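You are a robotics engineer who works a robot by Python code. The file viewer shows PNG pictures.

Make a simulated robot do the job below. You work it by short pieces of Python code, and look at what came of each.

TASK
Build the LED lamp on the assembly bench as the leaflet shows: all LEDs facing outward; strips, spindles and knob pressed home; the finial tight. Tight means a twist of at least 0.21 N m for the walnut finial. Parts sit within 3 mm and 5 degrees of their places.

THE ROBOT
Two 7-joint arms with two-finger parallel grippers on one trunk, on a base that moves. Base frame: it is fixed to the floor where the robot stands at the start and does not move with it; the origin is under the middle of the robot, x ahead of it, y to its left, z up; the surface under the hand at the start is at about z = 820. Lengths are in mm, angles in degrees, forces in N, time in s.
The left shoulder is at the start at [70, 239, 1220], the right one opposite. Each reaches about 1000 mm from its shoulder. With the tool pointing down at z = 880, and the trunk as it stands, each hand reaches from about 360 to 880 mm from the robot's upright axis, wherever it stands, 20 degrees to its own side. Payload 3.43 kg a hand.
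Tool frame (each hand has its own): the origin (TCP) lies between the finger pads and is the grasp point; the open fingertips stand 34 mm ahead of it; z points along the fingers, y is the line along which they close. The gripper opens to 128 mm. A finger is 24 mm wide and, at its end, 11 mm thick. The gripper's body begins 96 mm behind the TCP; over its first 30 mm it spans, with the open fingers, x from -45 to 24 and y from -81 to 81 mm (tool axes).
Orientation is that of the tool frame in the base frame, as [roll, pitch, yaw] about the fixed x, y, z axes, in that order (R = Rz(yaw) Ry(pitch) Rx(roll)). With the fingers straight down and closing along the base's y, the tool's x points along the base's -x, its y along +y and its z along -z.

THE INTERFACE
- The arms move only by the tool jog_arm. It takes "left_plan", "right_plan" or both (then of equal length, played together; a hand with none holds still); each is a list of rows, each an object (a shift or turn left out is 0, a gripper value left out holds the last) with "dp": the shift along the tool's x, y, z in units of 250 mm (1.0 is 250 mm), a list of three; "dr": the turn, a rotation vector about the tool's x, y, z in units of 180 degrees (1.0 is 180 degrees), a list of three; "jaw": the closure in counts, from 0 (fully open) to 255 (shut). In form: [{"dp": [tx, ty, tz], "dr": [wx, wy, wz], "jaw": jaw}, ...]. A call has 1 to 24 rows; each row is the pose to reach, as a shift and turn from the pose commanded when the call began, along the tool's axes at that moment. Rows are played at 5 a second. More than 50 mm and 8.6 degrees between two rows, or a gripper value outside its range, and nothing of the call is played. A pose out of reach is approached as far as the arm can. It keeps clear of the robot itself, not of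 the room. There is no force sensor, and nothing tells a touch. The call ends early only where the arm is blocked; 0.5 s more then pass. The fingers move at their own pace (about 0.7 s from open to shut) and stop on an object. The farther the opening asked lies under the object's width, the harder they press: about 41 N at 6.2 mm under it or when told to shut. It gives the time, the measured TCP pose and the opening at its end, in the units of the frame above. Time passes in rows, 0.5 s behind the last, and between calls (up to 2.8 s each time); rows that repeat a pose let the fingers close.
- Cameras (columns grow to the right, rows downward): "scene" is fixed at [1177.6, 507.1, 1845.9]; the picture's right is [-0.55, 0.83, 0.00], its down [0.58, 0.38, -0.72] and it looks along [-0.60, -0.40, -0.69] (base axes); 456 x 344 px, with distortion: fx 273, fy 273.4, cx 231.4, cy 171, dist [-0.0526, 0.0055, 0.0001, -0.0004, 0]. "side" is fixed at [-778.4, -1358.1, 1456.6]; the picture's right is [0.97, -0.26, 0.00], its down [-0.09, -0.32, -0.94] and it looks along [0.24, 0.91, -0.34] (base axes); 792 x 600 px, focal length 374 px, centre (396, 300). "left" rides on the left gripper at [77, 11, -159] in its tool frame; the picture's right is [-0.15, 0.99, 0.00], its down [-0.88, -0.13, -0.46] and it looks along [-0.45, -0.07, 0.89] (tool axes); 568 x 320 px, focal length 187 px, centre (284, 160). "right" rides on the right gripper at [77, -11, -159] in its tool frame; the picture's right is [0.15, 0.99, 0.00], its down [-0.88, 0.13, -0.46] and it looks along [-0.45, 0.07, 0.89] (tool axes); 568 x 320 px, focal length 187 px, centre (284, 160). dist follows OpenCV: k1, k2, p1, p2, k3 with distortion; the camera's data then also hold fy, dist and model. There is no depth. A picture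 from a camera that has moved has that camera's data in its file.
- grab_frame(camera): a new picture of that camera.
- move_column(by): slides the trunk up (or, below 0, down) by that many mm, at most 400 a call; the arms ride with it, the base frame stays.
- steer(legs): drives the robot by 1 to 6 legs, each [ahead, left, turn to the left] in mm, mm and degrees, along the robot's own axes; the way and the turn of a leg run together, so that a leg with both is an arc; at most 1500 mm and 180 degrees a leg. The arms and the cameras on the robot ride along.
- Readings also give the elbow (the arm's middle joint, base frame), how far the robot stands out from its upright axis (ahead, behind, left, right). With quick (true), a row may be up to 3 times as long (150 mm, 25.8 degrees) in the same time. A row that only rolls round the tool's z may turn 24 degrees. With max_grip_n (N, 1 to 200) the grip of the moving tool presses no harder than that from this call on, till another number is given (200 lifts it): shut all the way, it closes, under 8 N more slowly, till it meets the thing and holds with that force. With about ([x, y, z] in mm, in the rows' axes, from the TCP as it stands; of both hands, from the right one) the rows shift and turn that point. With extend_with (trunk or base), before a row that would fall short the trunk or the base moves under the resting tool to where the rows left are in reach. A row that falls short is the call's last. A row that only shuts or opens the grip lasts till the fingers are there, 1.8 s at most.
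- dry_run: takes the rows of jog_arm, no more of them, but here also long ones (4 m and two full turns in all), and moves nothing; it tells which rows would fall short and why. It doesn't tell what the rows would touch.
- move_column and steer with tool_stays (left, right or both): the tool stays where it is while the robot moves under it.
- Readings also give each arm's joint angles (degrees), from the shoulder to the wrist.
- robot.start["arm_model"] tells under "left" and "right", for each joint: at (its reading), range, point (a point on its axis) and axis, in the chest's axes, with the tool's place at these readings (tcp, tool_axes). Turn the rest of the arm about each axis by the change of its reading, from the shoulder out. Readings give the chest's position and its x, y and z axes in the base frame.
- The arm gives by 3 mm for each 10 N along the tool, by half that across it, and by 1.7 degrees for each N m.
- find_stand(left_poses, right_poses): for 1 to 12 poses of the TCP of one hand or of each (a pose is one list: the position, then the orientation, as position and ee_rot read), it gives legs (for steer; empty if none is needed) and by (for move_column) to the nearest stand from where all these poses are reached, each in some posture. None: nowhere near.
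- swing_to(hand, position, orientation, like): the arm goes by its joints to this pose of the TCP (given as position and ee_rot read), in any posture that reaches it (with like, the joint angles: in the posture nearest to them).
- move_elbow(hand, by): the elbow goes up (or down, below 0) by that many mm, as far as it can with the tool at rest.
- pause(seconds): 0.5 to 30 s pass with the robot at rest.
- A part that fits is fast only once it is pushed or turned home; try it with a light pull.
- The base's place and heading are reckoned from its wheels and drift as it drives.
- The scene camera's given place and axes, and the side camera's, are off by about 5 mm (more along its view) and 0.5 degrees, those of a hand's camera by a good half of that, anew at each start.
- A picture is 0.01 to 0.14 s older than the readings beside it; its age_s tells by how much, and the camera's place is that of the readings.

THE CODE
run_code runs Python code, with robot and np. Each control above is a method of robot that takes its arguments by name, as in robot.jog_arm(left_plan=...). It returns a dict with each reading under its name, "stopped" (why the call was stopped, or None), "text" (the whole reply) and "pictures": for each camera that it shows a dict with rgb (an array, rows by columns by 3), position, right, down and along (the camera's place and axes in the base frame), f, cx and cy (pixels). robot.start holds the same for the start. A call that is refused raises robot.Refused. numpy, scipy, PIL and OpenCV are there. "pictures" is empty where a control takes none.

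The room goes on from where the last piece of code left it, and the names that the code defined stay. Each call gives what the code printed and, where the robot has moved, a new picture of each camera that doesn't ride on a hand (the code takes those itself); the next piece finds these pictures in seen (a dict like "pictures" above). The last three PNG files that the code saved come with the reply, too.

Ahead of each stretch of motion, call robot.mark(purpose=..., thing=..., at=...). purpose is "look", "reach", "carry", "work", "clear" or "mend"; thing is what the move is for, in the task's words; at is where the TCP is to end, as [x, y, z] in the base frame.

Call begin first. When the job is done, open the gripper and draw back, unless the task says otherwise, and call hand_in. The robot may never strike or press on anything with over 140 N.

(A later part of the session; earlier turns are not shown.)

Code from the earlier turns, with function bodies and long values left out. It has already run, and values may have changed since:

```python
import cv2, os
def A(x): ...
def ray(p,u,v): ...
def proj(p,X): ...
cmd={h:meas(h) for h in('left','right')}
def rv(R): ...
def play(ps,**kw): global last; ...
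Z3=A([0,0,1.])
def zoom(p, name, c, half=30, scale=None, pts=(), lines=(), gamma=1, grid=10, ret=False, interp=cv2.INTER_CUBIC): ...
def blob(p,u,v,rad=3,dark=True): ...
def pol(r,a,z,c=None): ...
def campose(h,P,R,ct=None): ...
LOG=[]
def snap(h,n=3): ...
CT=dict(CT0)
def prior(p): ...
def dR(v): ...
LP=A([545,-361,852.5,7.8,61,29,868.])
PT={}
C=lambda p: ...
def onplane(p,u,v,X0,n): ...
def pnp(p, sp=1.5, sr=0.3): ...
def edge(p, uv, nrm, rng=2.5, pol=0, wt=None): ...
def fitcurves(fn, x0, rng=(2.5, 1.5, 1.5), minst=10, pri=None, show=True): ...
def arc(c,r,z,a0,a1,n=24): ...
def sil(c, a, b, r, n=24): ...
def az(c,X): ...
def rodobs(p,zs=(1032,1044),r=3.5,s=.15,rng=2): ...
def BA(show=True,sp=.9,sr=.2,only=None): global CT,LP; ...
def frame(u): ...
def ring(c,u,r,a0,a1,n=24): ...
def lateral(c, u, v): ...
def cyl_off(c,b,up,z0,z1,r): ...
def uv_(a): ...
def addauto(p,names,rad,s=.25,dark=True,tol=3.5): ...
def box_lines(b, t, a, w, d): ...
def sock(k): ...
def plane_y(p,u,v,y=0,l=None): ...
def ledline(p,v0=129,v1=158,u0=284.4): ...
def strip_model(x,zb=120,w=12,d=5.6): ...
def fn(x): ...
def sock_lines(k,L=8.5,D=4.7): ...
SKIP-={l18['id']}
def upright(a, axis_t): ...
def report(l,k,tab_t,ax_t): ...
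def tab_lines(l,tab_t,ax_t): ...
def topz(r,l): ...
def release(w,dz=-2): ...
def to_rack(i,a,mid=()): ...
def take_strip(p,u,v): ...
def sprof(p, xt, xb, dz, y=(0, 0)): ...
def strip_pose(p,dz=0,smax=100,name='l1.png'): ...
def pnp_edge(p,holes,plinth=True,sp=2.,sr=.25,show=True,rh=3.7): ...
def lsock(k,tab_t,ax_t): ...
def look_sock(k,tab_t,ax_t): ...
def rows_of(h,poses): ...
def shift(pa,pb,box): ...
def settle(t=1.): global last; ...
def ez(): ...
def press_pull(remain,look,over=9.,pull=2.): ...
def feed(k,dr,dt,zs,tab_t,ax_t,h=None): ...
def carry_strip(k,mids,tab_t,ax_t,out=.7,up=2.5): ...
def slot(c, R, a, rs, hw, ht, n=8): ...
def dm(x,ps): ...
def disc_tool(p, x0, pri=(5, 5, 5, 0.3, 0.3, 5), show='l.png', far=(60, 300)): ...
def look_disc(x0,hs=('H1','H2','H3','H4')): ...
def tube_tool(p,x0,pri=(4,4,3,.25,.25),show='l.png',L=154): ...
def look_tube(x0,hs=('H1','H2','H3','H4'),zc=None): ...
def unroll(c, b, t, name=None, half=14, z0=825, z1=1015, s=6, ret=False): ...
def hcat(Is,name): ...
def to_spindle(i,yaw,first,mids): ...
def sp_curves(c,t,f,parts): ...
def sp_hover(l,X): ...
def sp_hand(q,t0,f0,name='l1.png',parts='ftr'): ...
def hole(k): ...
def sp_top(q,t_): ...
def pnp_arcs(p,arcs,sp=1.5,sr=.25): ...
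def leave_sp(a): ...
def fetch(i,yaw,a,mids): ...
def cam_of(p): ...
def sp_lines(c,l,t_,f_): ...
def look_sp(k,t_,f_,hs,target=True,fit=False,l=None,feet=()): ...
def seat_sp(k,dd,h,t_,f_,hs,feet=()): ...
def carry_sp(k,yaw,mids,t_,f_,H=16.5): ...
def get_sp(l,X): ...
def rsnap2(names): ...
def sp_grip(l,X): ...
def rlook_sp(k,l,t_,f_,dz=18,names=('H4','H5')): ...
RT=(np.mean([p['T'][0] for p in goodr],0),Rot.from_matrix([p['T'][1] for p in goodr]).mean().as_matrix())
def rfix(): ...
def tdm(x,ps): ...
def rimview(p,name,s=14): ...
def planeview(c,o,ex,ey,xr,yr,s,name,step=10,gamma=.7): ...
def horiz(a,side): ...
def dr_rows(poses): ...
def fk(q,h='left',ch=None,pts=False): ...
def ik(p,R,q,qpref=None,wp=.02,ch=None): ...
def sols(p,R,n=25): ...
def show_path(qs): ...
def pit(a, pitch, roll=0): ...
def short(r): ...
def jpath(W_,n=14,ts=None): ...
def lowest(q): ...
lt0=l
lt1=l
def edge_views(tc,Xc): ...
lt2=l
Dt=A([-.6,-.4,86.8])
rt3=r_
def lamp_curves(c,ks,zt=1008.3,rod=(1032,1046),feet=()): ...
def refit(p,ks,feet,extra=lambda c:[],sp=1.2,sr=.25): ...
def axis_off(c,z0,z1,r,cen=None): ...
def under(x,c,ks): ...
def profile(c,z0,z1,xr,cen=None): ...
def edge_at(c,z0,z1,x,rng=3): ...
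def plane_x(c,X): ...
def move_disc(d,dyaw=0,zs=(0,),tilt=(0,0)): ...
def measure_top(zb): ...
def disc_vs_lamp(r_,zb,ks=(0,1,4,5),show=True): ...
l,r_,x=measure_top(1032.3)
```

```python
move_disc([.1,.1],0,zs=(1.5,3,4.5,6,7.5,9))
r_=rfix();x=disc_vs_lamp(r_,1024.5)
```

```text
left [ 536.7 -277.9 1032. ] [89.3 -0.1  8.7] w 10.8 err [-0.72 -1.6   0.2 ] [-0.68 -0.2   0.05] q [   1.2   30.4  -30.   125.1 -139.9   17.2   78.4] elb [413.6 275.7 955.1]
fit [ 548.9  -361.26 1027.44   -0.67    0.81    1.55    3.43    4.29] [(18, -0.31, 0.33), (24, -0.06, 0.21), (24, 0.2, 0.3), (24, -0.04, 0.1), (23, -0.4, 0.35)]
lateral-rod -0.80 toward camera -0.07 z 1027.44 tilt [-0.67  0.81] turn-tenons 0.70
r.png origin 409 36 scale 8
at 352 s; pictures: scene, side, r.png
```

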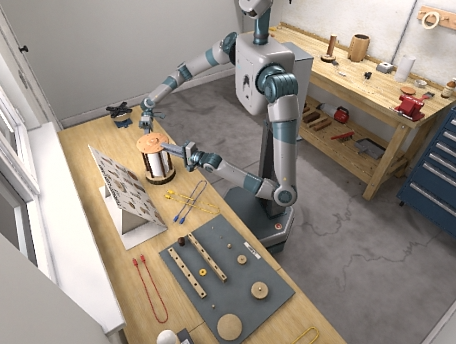

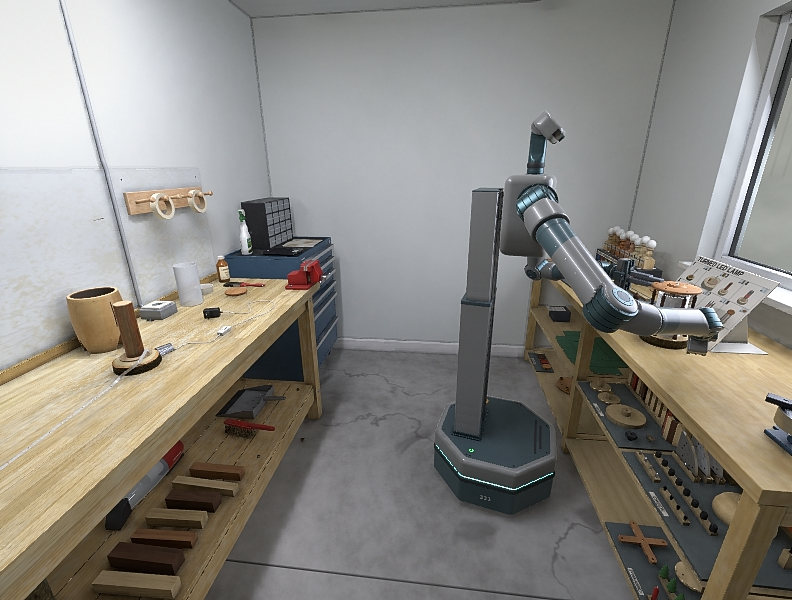

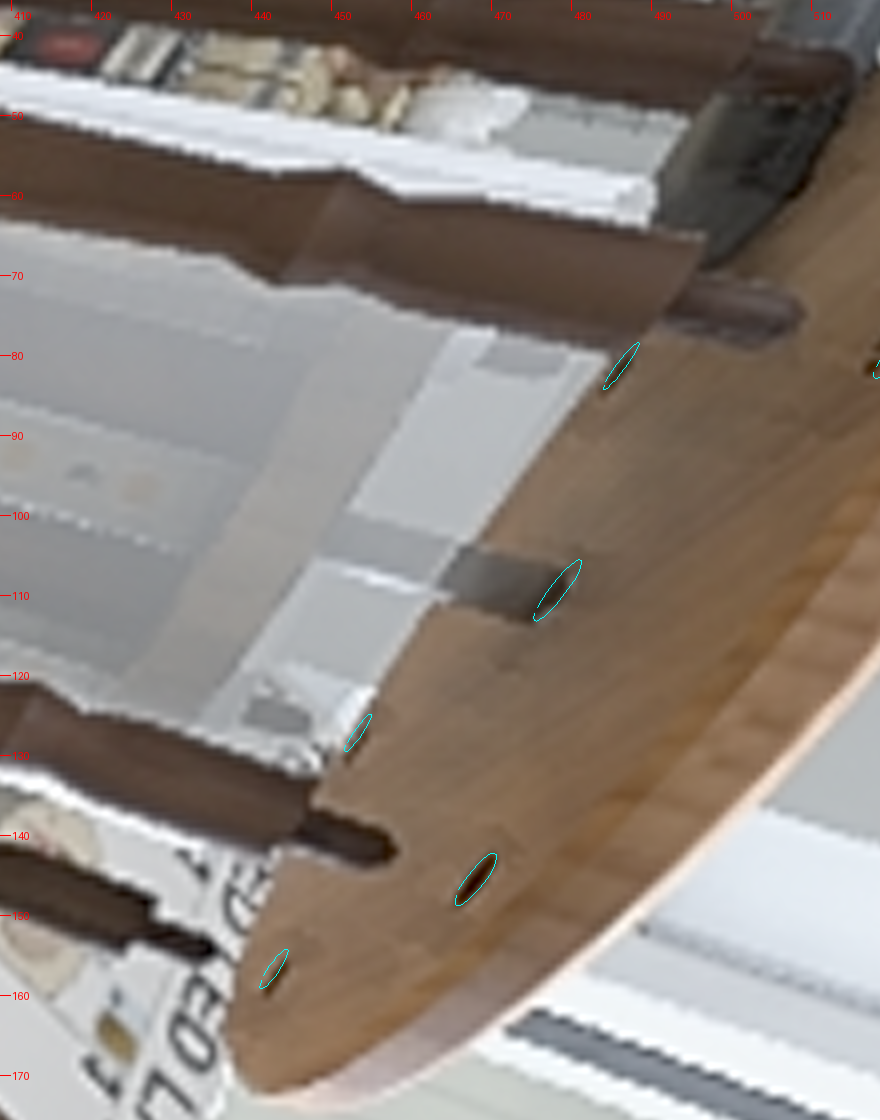

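```python
rs1=r_;rprev=[p for p in LOG if p['h']=='right'][-2]
for p,zb in((rprev,1033),(rs1,1028)):
    c=C(p);w=np.cross(Z3,c['position']-LP[:3]);w/=np.linalg.norm(w);o=[]
    for k in(3,4,5):
        X=pol(60.8,8.85+60*k,zb,LP);u0,v0=proj(c,X)[0];_,u,v=blob(p,u0,v0,4.5 if k<5 else 3,True)
        og,dv=ray(c,u,v);n=np.cross(Z3,-dv);n/=np.linalg.norm(n);lat=-(X-og)@n;Y=onplane(c,u,v,X,np.cross(n,Z3));o.append((k,round(lat,2),round(Y[2],2)))
    print(o)
l=snap('left');SKIP.add(l['id']);c=cam_of(l);a=az(c,LP[:3]);zm=1032
print('rod',edge_at(c,1010,1020,-5,2),edge_at(c,1010,1020,2.2,2),'disc',edge_at(c,zm-1.2,zm+1.2,-79.8),edge_at(c,zm-1.2,zm+1.2,77.5))
for k,(x0,hw,z0,z1) in {0:(-63.3,5.6,990,1003),1:(-17.6,6.8,985,997)}.items(): print(k,(edge_at(c,z0,z1,x0-hw,2)+edge_at(c,z0,z1,x0+hw,2))/2)
lprev=[p for p in LOG if p['h']=='left'][-2];c2=cam_of(lprev);zm=1037.5
print('prev rod',edge_at(c2,1010,1020,-5,2),edge_at(c2,1010,1020,2.2,2),'disc',edge_at(c2,zm-1.2,zm+1.2,-79.8),edge_at(c2,zm-1.2,zm+1.2,77.5))
for k,(x0,hw,z0,z1) in {0:(-63.3,5.6,990,1003),1:(-17.6,6.8,985,997)}.items(): print(k,(edge_at(c2,z0,z1,x0-hw,2)+edge_at(c2,z0,z1,x0+hw,2))/2)
planeview(c,[LP[0],LP[1],0],uv_(a+90),-Z3,(-95,95),(-1085,-985),7,'p1.png',gamma=.6)
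```

```text
[(3, np.float64(-0.95), np.float64(1033.19)), (4, np.float64(0.17), np.float64(1033.12)), (5, np.float64(0.67), np.float64(1033.03))]
[(3, np.float64(-1.08), np.float64(1027.53)), (4, np.float64(0.01), np.float64(1028.32)), (5, np.float64(0.32), np.float64(1028.22))]
rod -4.383992814585751 3.7603232453979807 disc -78.94536098382432 77.55635212222816
0 -62.85147732294408
1 -17.63644438077481
prev rod -5.170159023227669 1.4591781327268707 disc -79.49386585096866 76.78890461110103
0 -63.49577543027802
1 -18.201940276166535
at 352 s; pictures: p1.png
```

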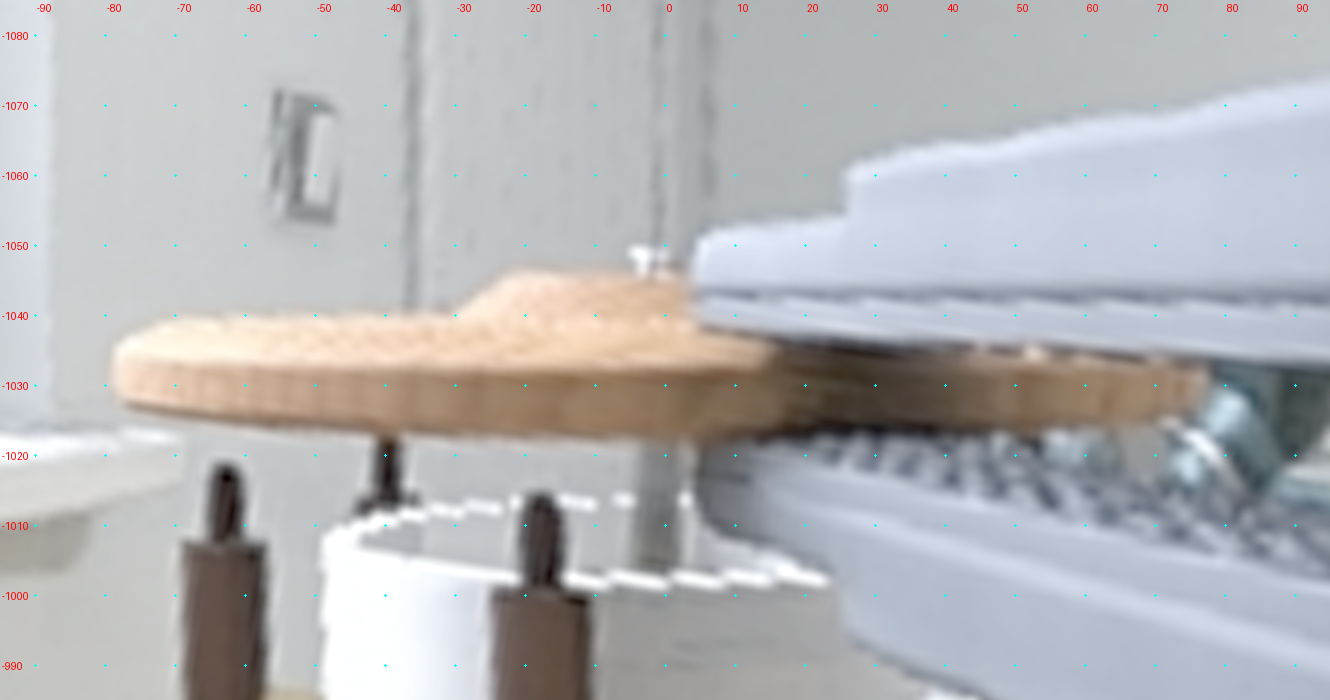

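```python
def rdisc(zb):
    p=rfix();c=C(p);o=[]
    for k in(4,5):
        X=pol(60.8,8.85+60*k,zb,LP);best=None
        g=p['rgb'].astype(np.float32).mean(2);from scipy.ndimage import map_coordinates
        zs=np.arange(max(zb-4,1022.5),zb+5,.3);val=[map_coordinates(g,proj(c,[X[0],X[1],z]).T[::-1],order=1)[0] for z in zs];X[2]=zs[np.argmin(val)]
        u0,v0=proj(c,X)[0];_,u,v=blob(p,u0,v0,3.5 if k<5 else 2.5,True)
        og,dv=ray(c,u,v);n=np.cross(Z3,-dv);n/=np.linalg.norm(n);Y=onplane(c,u,v,X,np.cross(n,Z3));o.append((k,round(float(-(X-og)@n),2),round(float(Y[2]),2)))
    print(o);zoom(c,'r.png',[LP[0],LP[1],1012],(55,70),scale=8,gamma=.7);return p
p0,R0=cmd['left']
play({'left':[(p0+A(d),R0,255) for d in([.15,-.1,2],[.35,-.25,3.2],[.45,-.3,2.2],[.45,-.3,1],[.45,-.3,0])]})
r_=rdisc(1026)
```

```text
left [ 537.  -278.1 1032. ] [89.4  0.   8.6] w 10.8 err [-0.87 -1.5   0.2 ] [-0.59 -0.09 -0.05] q [   1.3   30.4  -30.   125.  -139.6   17.4   78.3] elb [414.3 276.9 956.5]
[(4, 0.12, 1028.07), (5, 0.21, 1027.89)]
r.png origin 406 35 scale 8
at 353 s; pictures: scene, side, r.png
```

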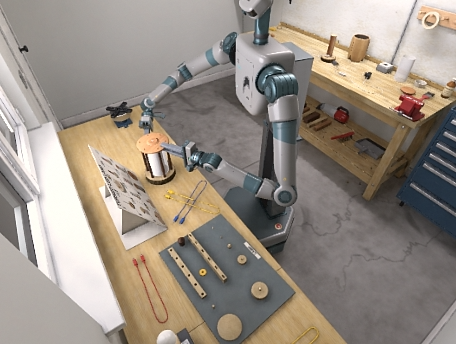

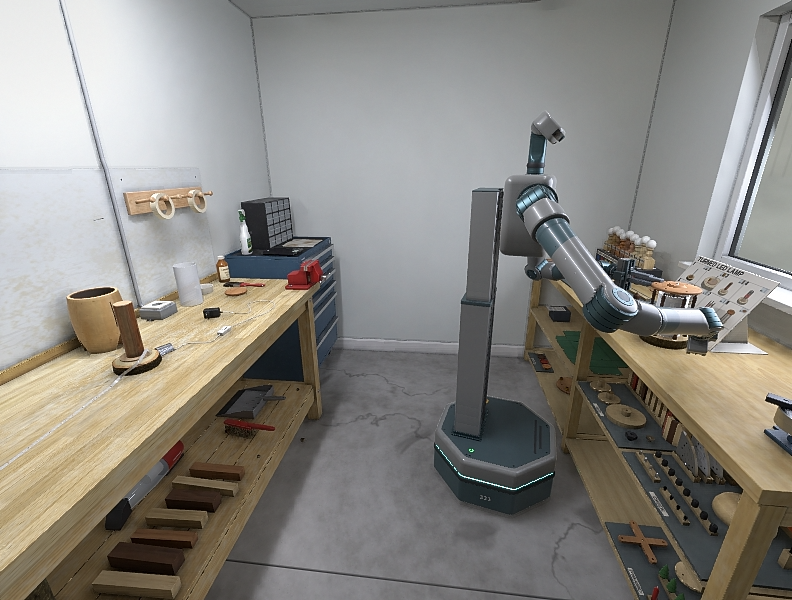

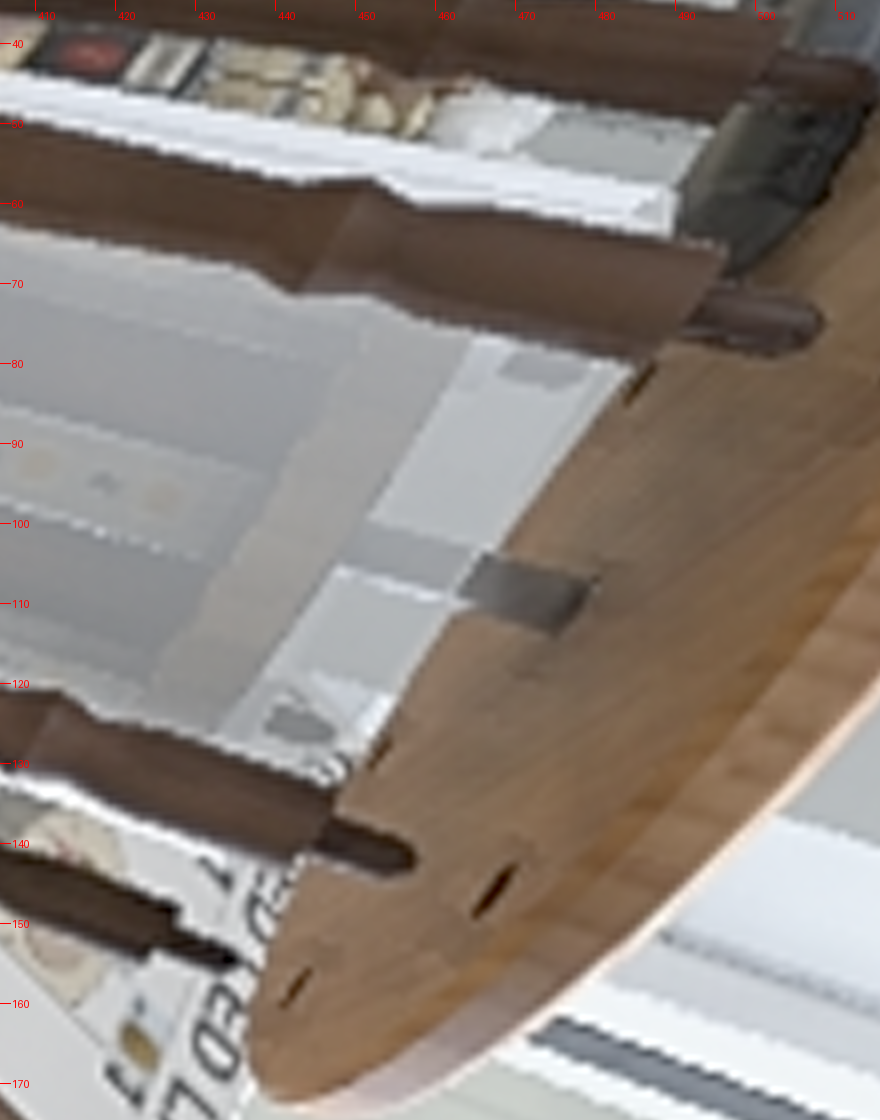

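```python
robot.mark(purpose='work',thing='top disc',at=list(cmd['left'][0]-[0,0,16]))
p0,R0=cmd['left'];pc=p0+[0,0,1.6]
rows=[(pc+[0,0,.6],R0,255)]+[(pc+uv_(38+45*i)*min(.5+.2*i,.9),R0,255) for i in range(9)]+[(pc,R0,255)]
play({'left':rows});r_=rdisc(1026)
```

```text
left [ 537.2 -278.1 1032. ] [89.4  0.   8.5] w 10.8 err [-0.67 -1.5  -1.4 ] [-0.59 -0.09 -0.15] q [   1.4   30.6  -30.   125.  -139.1   17.2   78. ] elb [415.6 276.7 956.3]
[(4, 0.09, 1028.38), (5, -0.0, 1028.24)]
r.png origin 406 35 scale 8
at 356 s; pictures: scene, side, r.png
```

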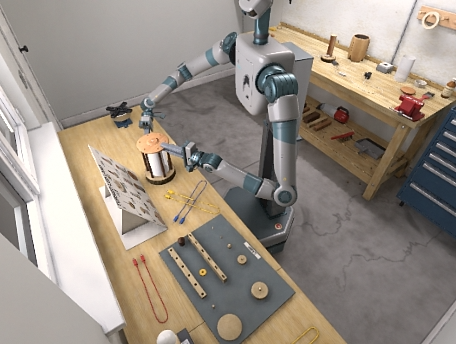

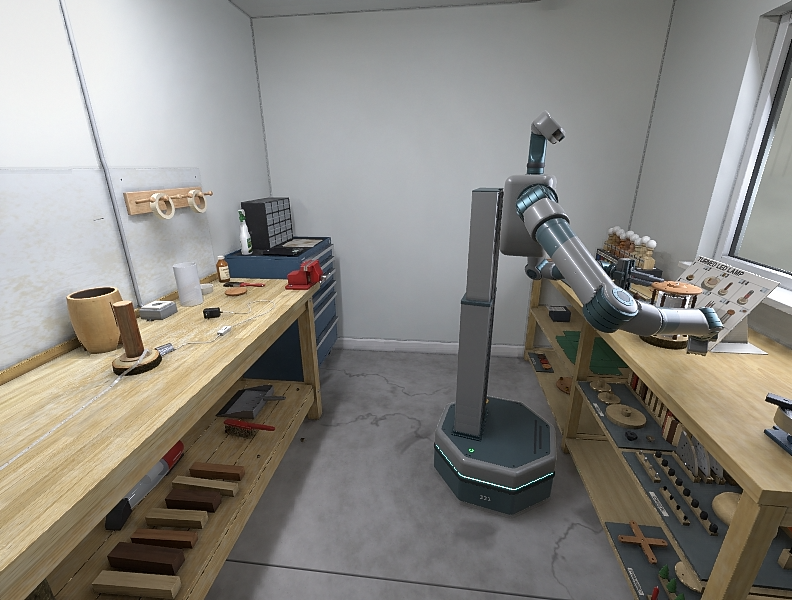

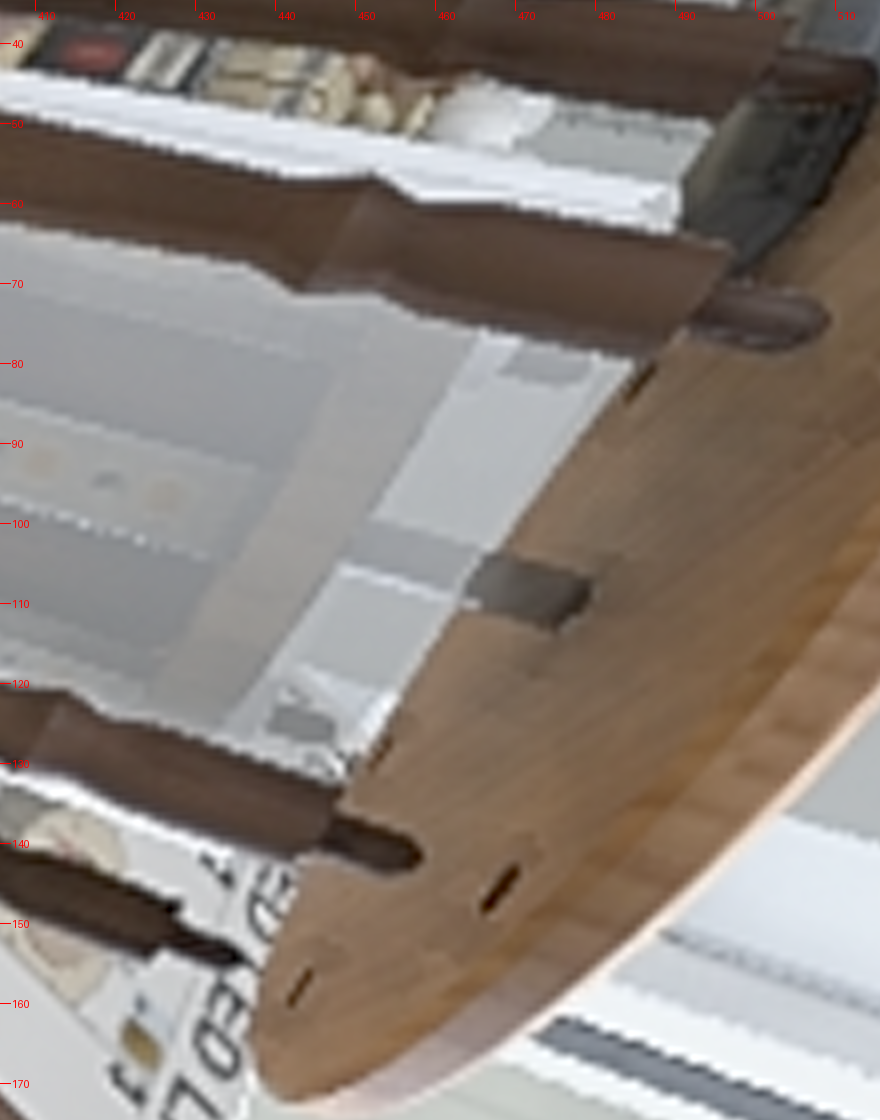

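```python
rp=[p for p in LOG if p['h']=='right'][-6:];print([p['id'] for p in rp],rt3['id'])
def reg(p):
    s1=shift(rt3,p,(425,52,470,76));s2=shift(rt3,p,(405,116,435,150));s=(s1[:2]+s2[:2])/2
    c=dict(campose('right',*RT,CT),rgb=p['rgb']);c['cx']=c['cx']+s[0];c['cy']=c['cy']+s[1];return c,s1,s2
def lat_holes(c,zs,ks):
    o=[]
    for k in ks:
        X0=pol(60.8,8.85+60*k,zs,LP);w=np.cross(Z3,c['position']-X0);w/=np.linalg.norm(w)
        best=min((cv2.getRectSubPix(np.asarray(c['rgb']).astype(np.float32).mean(2),(1,1),tuple(map(float,proj(c,X0+[0,0,dz])[0])))[0,0],dz) for dz in np.arange(-1.5,1.6,.25));X0=X0+[0,0,best[1]]
        y=fitcurves(lambda y:[(c,arc(X0+w*y[0],3.45,X0[2]+y[1],0,345,24))],[0,0],rng=(.9,.8),show=False);o.append((k,round(y[0],2),round(X0[2]+y[1],1)))
    return o
for p,z in zip(rp,(1051.6,1052.6,1033,1028,1028,1028.2)):
    c,s1,s2=reg(p);print(p['id'],s1,s2,[(k,float(a),float(b)) for k,a,b in lat_holes(c,z,(3,4,5) if z<1040 else (0,1,4,5))])
Is=[]
for p in rp[2:]:
    c=reg(p)[0];a=az(c,LP[:3]);Is.append(planeview(c,[LP[0],LP[1],0],uv_(a+90),-Z3,(-10,10),(-1040,-1015),20,None,step=5,gamma=.6))
hcat(Is,'h1.png')
```

```text
[182, 184, 186, 187, 189, 190] 182
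182 [0. 0. 1.] [0. 0. 1.] [(0, -0.73, 1051.9), (1, -0.81, 1051.8), (4, -1.25, 1052.2), (5, -0.74, 1052.1)]
184 [-0.03 -0.    1.  ] [ 0.   -0.01  1.  ] [(0, 0.61, 1052.6), (1, 1.0, 1052.5), (4, 0.88, 1052.9), (5, 0.83, 1052.8)]
186 [0.18 0.   1.  ] [0.08 0.01 1.  ] [(3, -0.25, 1033.1), (4, 0.31, 1033.0), (5, 0.57, 1032.9)]
187 [-0.47  0.32  0.99] [-0.25  0.2   0.99] [(3, -0.37, 1027.6), (4, -0.25, 1028.4), (5, -0.29, 1028.2)]
189 [-0.84  0.48  0.99] [-0.44  0.35  0.98] [(3, -0.33, 1027.6), (4, 0.04, 1028.2), (5, 0.11, 1028.1)]
190 [-0.36  0.17  1.  ] [-0.12  0.05  1.  ] [(3, -0.41, 1027.6), (4, -0.08, 1028.5), (5, 0.13, 1028.3)]
at 356 s; pictures: h1.png
```

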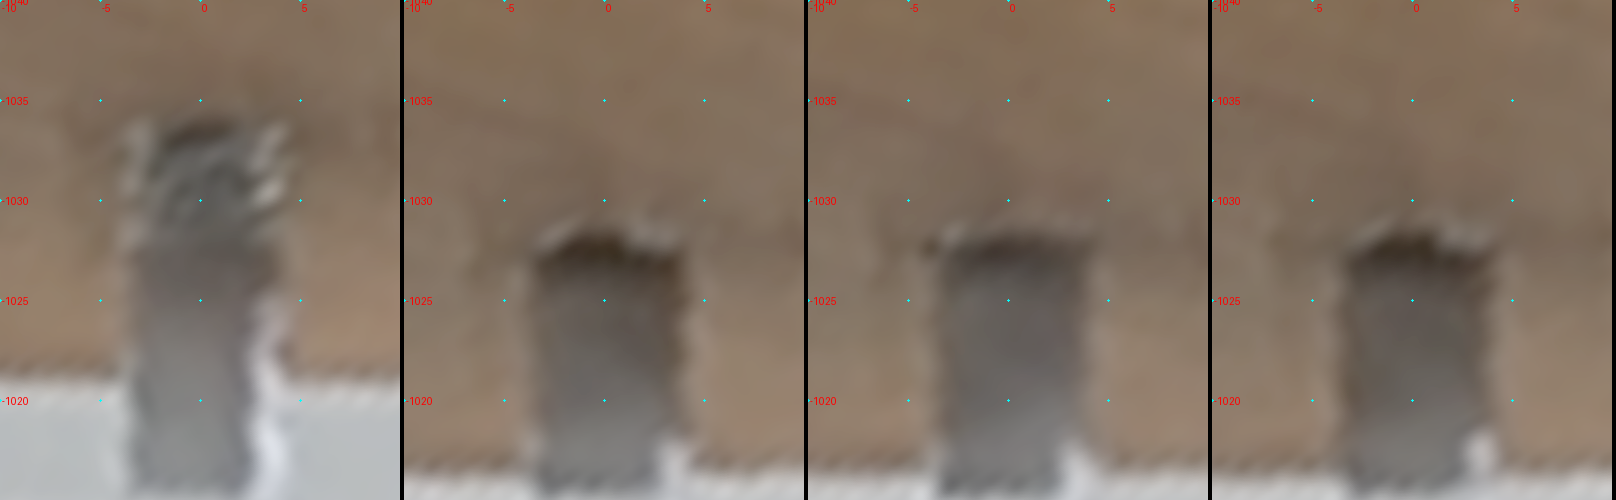

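```python
def left_lat(p,zm):
    c=cam_of(p);eL,eR=edge_at(c,zm-1.2,zm+1.2,-79.4),edge_at(c,zm-1.2,zm+1.2,77.3)
    h0=(edge_at(c,990,1003,-63.2-5.6,2)+edge_at(c,990,1003,-63.2+5.6,2))/2;h1=(edge_at(c,985,997,-17.6-6.8,2)+edge_at(c,985,997,-17.6+6.8,2))/2
    print(p['id'],'disc',round(eL,2),round(eR,2),'mid',round((eL+eR)/2,2),'h0',round(h0,2),'h1',round(h1,2),'mid-h0',round((eL+eR)/2-h0,2),'mid-h1',round((eL+eR)/2-h1,2))
l=snap('left');SKIP.add(l['id']);lp=[p for p in LOG if p['h']=='left'][-5:]
for p,zm in zip(lp,(1057.3,1057,1037.5,1032,1032)): left_lat(p,zm)
Is=[]
for p in lp:
    c=cam_of(p);a=az(c,LP[:3]);Is.append(planeview(c,[LP[0],LP[1],0],uv_(a+90),-Z3,(-9,7),(-1055,-1000),18,None,step=5,gamma=1.5))
hcat(Is,'h2.png')
```

```text
181 disc -79.61 77.37 mid -1.12 h0 -63.26 h1 -17.4 mid-h0 62.14 mid-h1 16.27
183 disc -79.31 76.7 mid -1.31 h0 -63.05 h1 -17.45 mid-h0 61.74 mid-h1 16.14
185 disc -79.49 76.79 mid -1.35 h0 -63.5 h1 -18.2 mid-h0 62.14 mid-h1 16.85
188 disc -78.95 77.56 mid -0.69 h0 -62.85 h1 -17.64 mid-h0 62.16 mid-h1 16.94
191 disc -79.5 76.88 mid -1.31 h0 -63.28 h1 -17.75 mid-h0 61.97 mid-h1 16.44
at 356 s; pictures: h2.png
```

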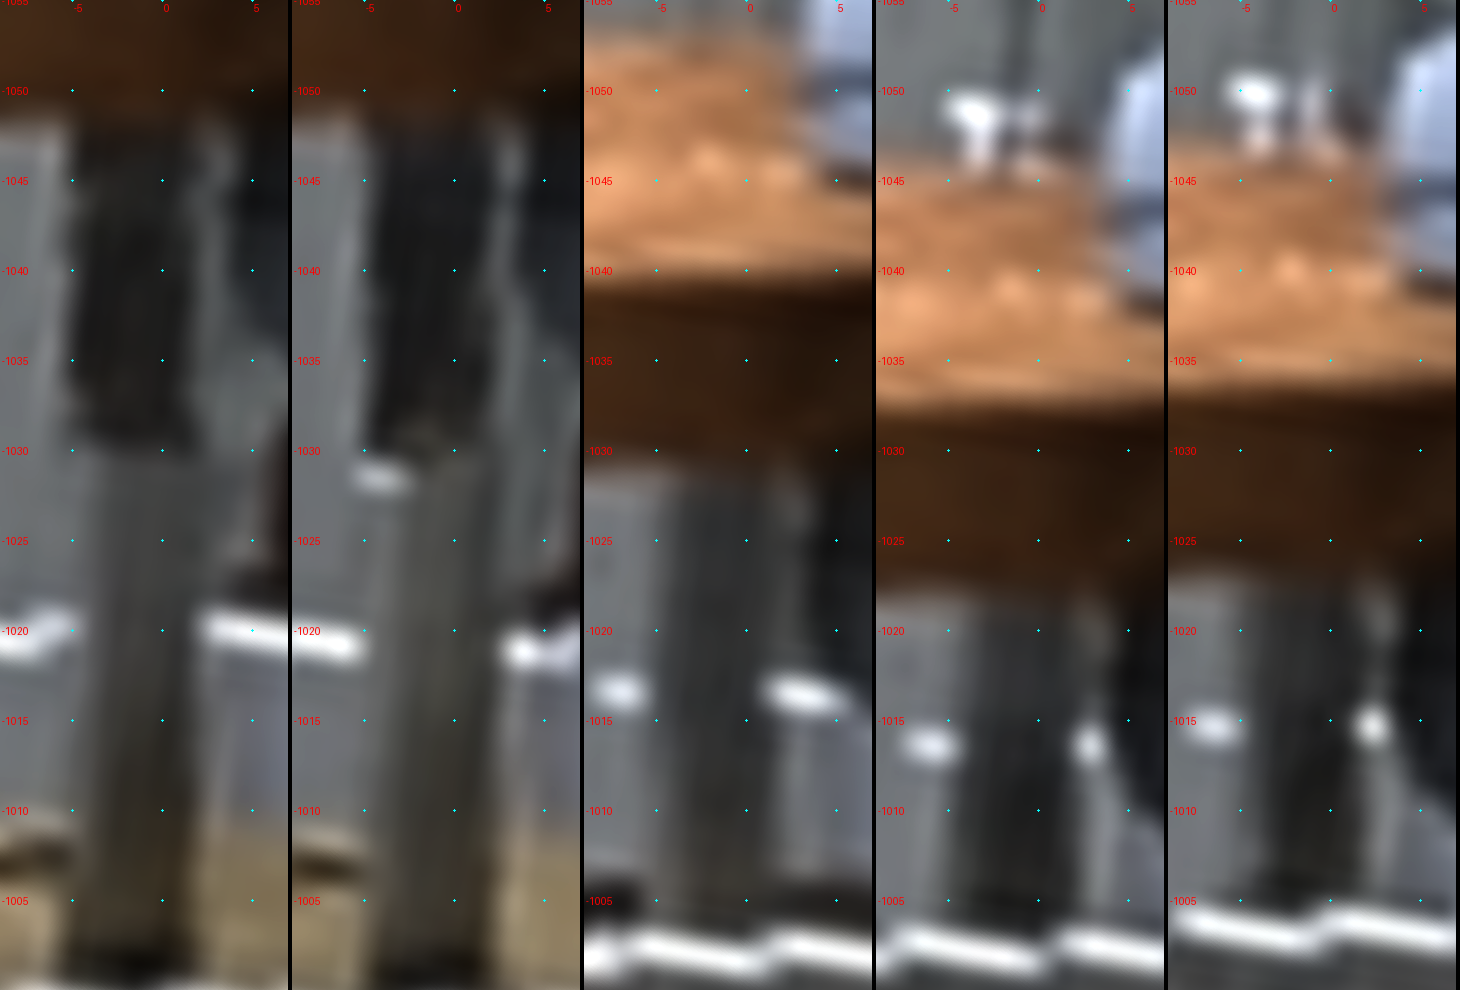

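```python
p0,R0=cmd['left'];d=A([.35,.25,0])
play({'left':[(p0+A(x),R0,255) for x in([0,0,2.5],d*.5+[0,0,4.5],d+[0,0,5],d+[0,0,3.5],d+[0,0,2],d+[0,0,.5],d+[0,0,-1.2])]})
r_=rfix();c,s1,s2=reg(r_);l=snap('left');SKIP.add(l['id'])
zoom(c,'r.png',[LP[0],LP[1],1012],(55,70),scale=8,gamma=.7)
for z in(1025,1028): print([(k,float(a),float(b)) for k,a,b in lat_holes(c,z,(4,5))])
left_lat(l,1031)
```

```text
left [ 537.9 -277.  1030.4] [90.3  0.   8.7] w 10.8 err [-0.32 -0.65 -1.8 ] [0.3  0.05 0.05] q [   1.1   30.   -29.4  125.3 -139.5   18.8   77.9] elb [413.2 272.4 955.5]
r.png origin 406 35 scale 8
[(4, 0.65, 1024.6), (5, 0.83, 1024.5)]
[(4, 4.31, 1028.7), (5, 0.48, 1027.0)]
193 disc -80.11 78.1 mid -1.01 h0 -63.55 h1 -17.91 mid-h0 62.54 mid-h1 16.9
at 358 s; pictures: scene, side, r.png
```

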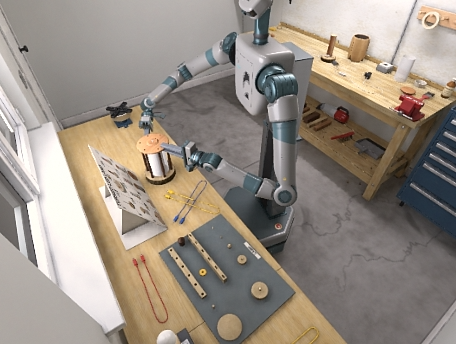

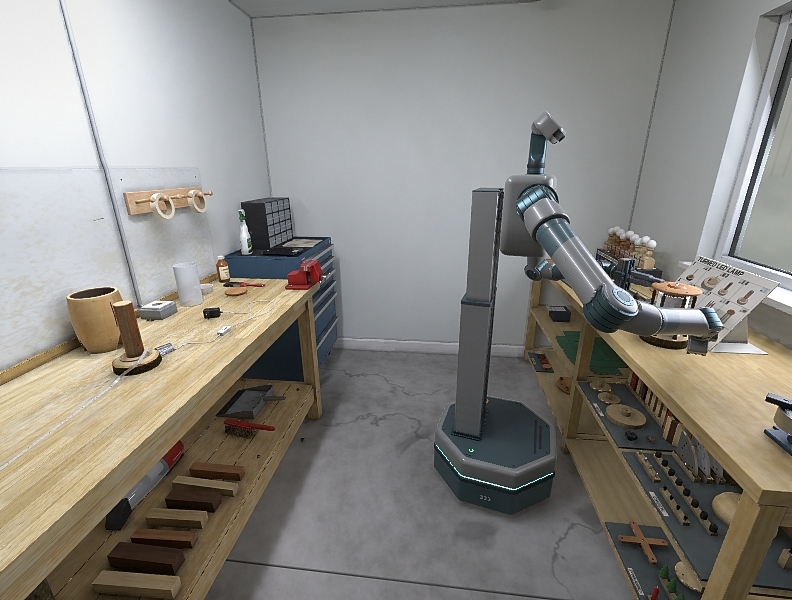

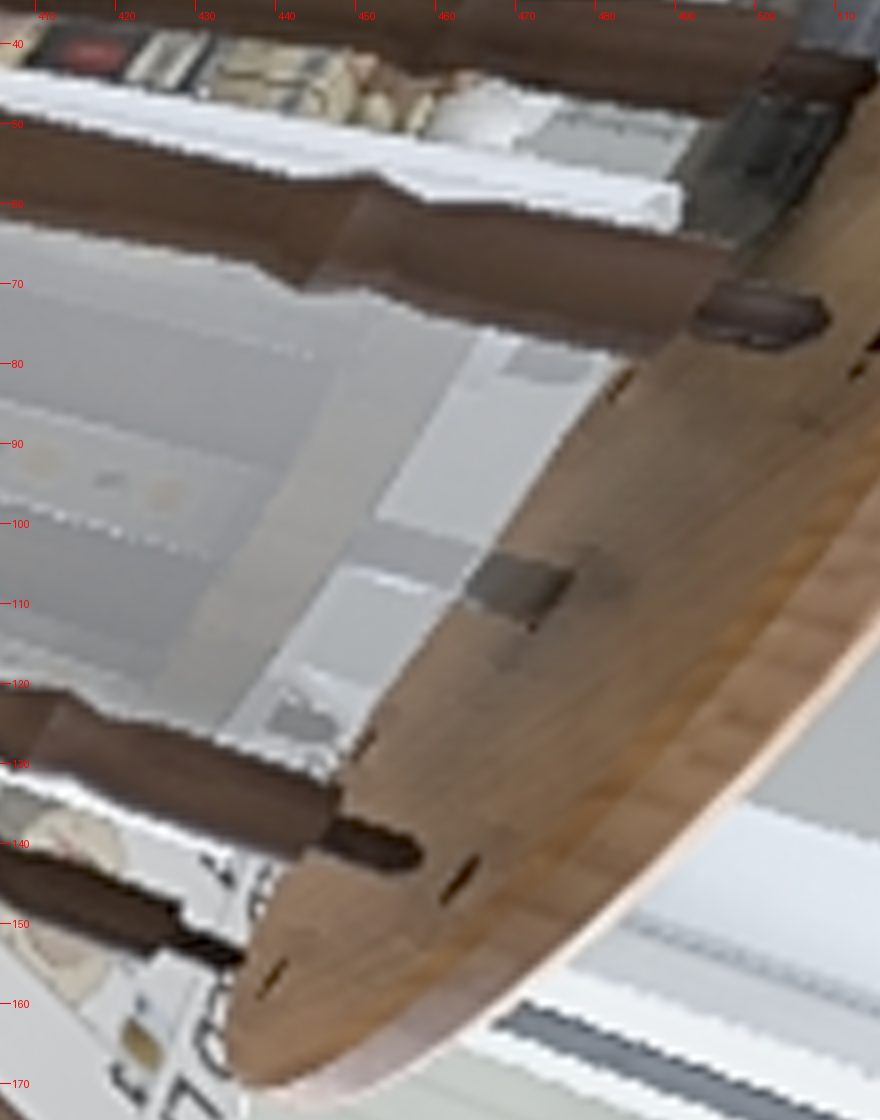

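```python
move_disc([-.15,.2],0,zs=(1.5,3,4.5,6,7.5,9))
def rimz(name='r.png'):
    p=rfix();c=reg(p)[0];a=az(c,LP[:3]);planeview(c,[LP[0],LP[1],0],uv_(a+90),-Z3,(-90,90),(-1075,-985),7,name,gamma=.6);return p
r_=rimz()
```

```text
left [ 537.2 -277.4 1021.4] [90.3  0.   8.7] w 10.8 err [-0.87 -1.25 -1.8 ] [0.3  0.05 0.05] q [   0.9   30.4  -30.3  124.  -138.8   17.    76.9] elb [415.3 280.6 954.9]
at 359 s; pictures: scene, side, r.png
```

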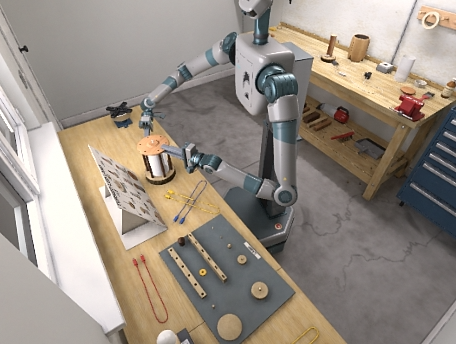

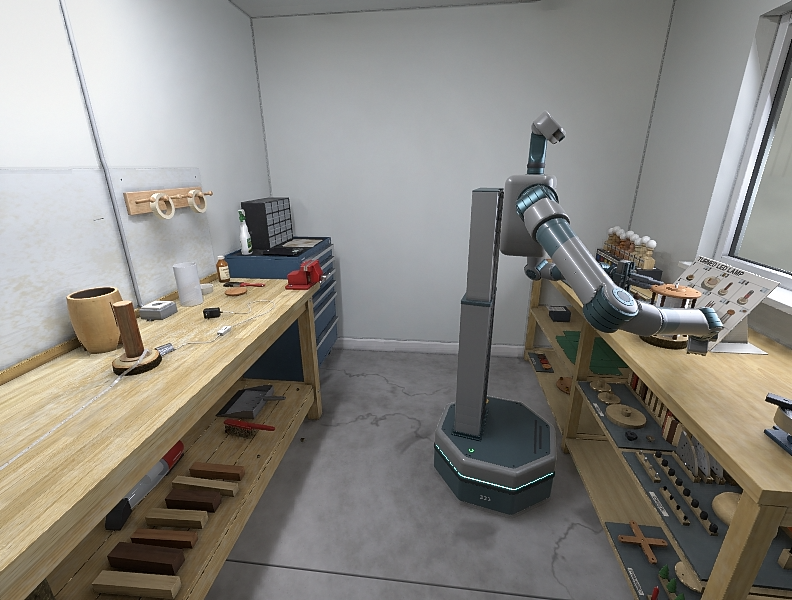

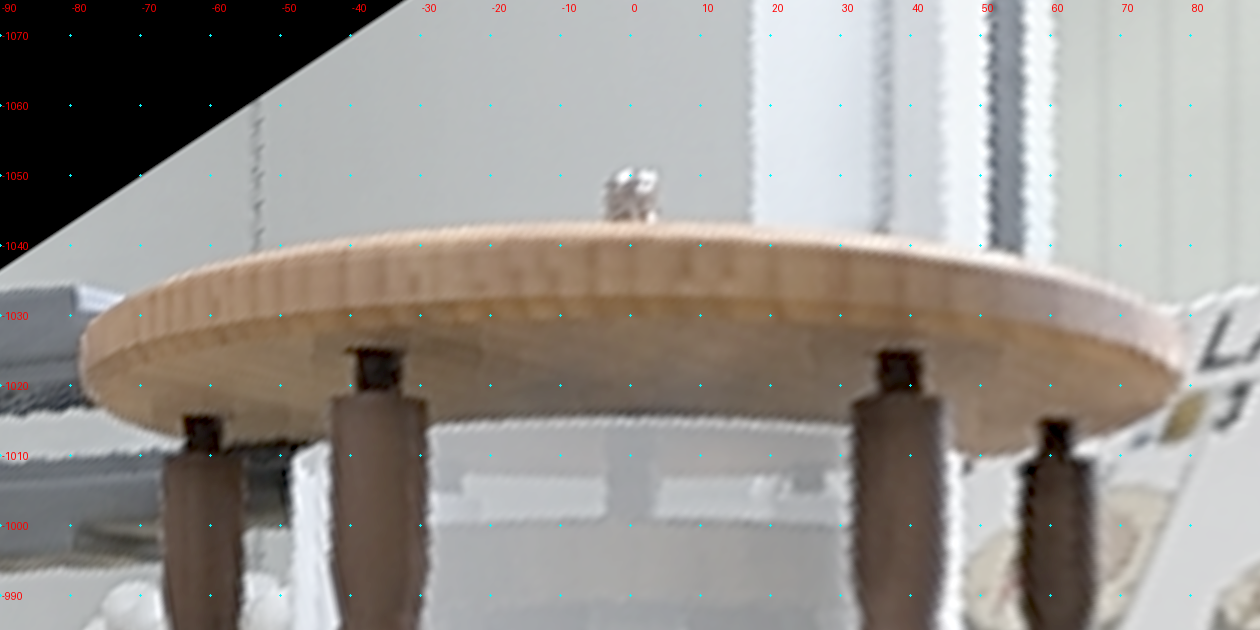

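```python
move_disc([0,0],0,zs=(2,4,5.5,6.5))
r_=rimz();l=snap('left');SKIP.add(l['id']);c=cam_of(l);a=az(c,LP[:3])
planeview(c,[LP[0],LP[1],0],uv_(a+90),-Z3,(-95,95),(-1075,-985),7,'p1.png',gamma=.6)
```

```text
left [ 536.5 -277.1 1015.4] [89.9  0.   8.6] w 10.8 err [-1.57 -0.95 -1.3 ] [-0.1  -0.01 -0.05] q [   0.8   30.8  -30.9  123.2 -138.4   15.4   76.3] elb [413.9 280.5 956.4]
at 360 s; pictures: scene, side, r.png, p1.png
```

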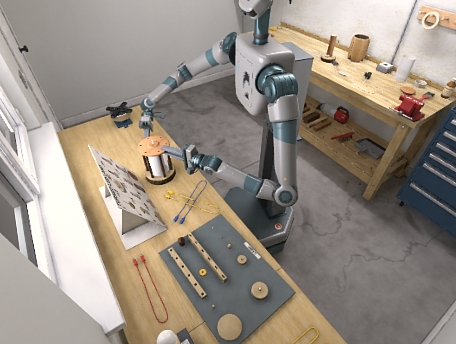

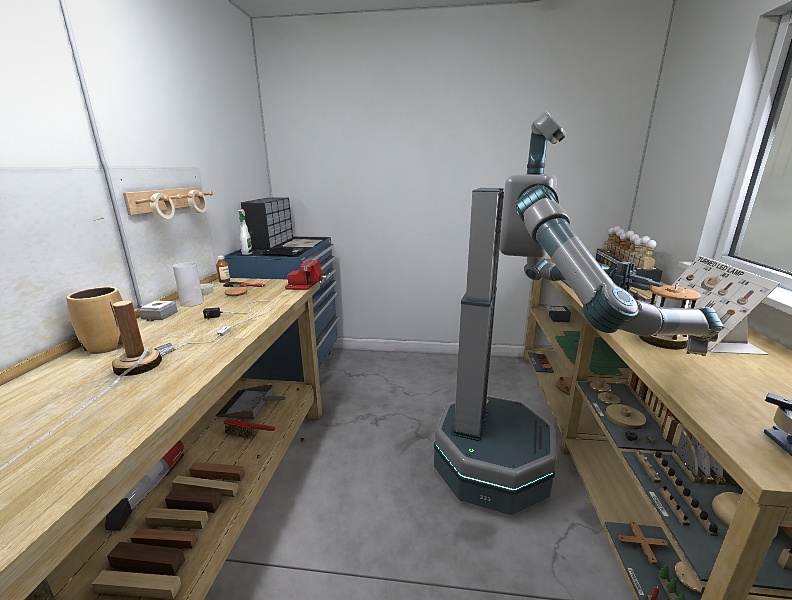

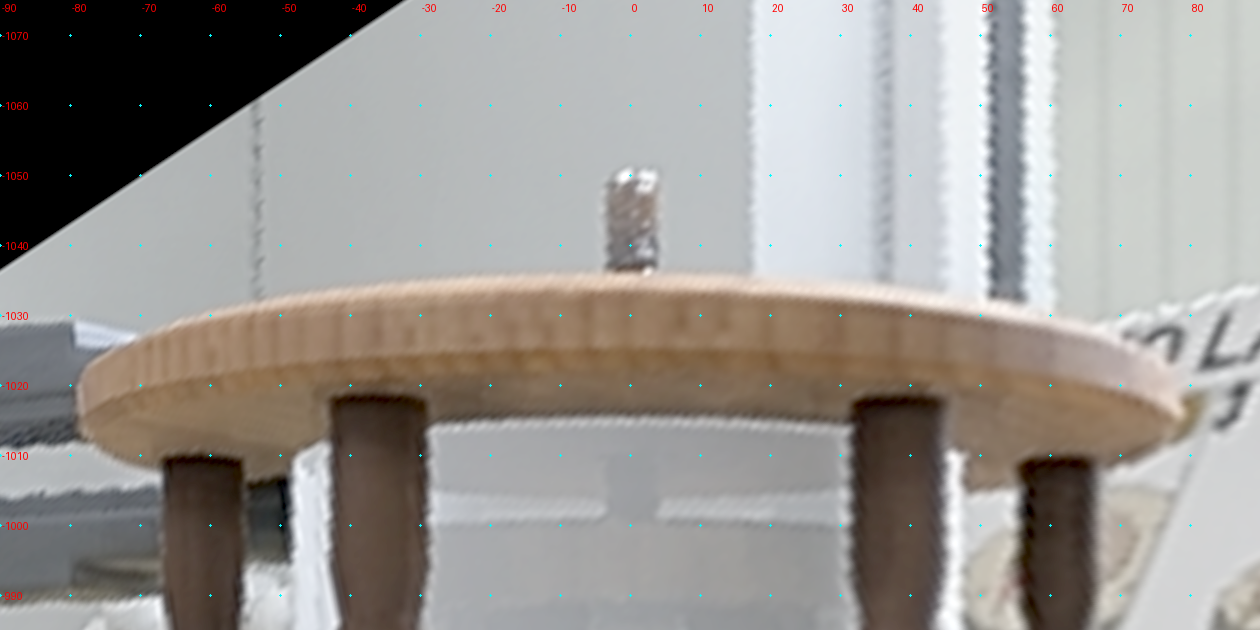

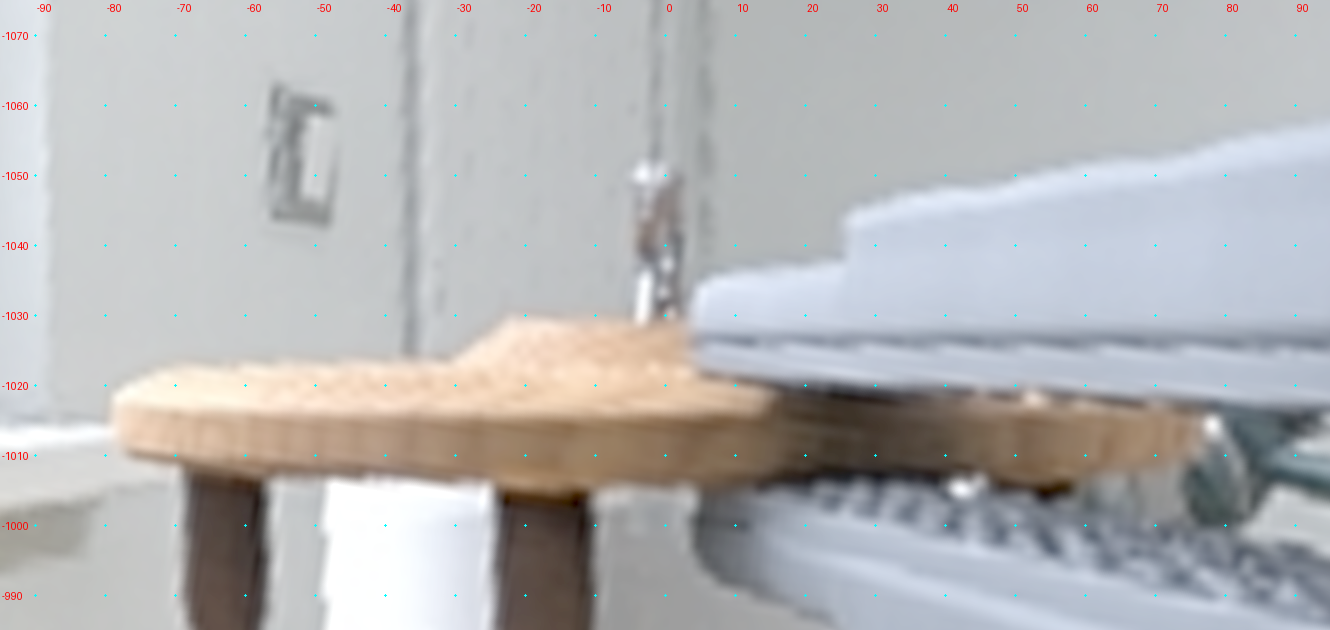

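```python
WS=PT['washer'].copy();Is=[]
for i in(6,107,19,98,172):
    p=LOG[i];c=cam_of(p);v=c['position']-WS;print(i,c['position'].round(0),'elev',np.degrees(np.arctan2(v[2],np.hypot(*v[:2]))).round(0),'dist',np.linalg.norm(v).round(0))
    Is.append(zoom(c,'x',WS,16,scale=11,ret=True,gamma=.8))
hcat(Is,'w1.png')
Is=[]
for p in(lt0,lt1,lt2):
    c=cam_of(p);a=az(c,WS);Is.append(planeview(c,[WS[0],WS[1],0],uv_(a+90),-Z3,(-40,40),(-880,-810),6,None,gamma=.7))
hcat(Is,'w2.png')
```

```text
6 [ 604.  292. 1000.] elev 30.0 dist 329.0
x origin 331 193 scale 11
107 [ 668.  217. 1076.] elev 51.0 dist 313.0
x origin 161 143 scale 11
19 [ 861.  260. 1119.] elev 70.0 dist 304.0
x origin 190 33 scale 11
98 [ 752.  274. 1116.] elev 61.0 dist 323.0
x origin 230 142 scale 11
172 [ 996.  168. 1153.] elev 66.0 dist 349.0
x origin 314 117 scale 11
at 360 s; pictures: w1.png, w2.png
```

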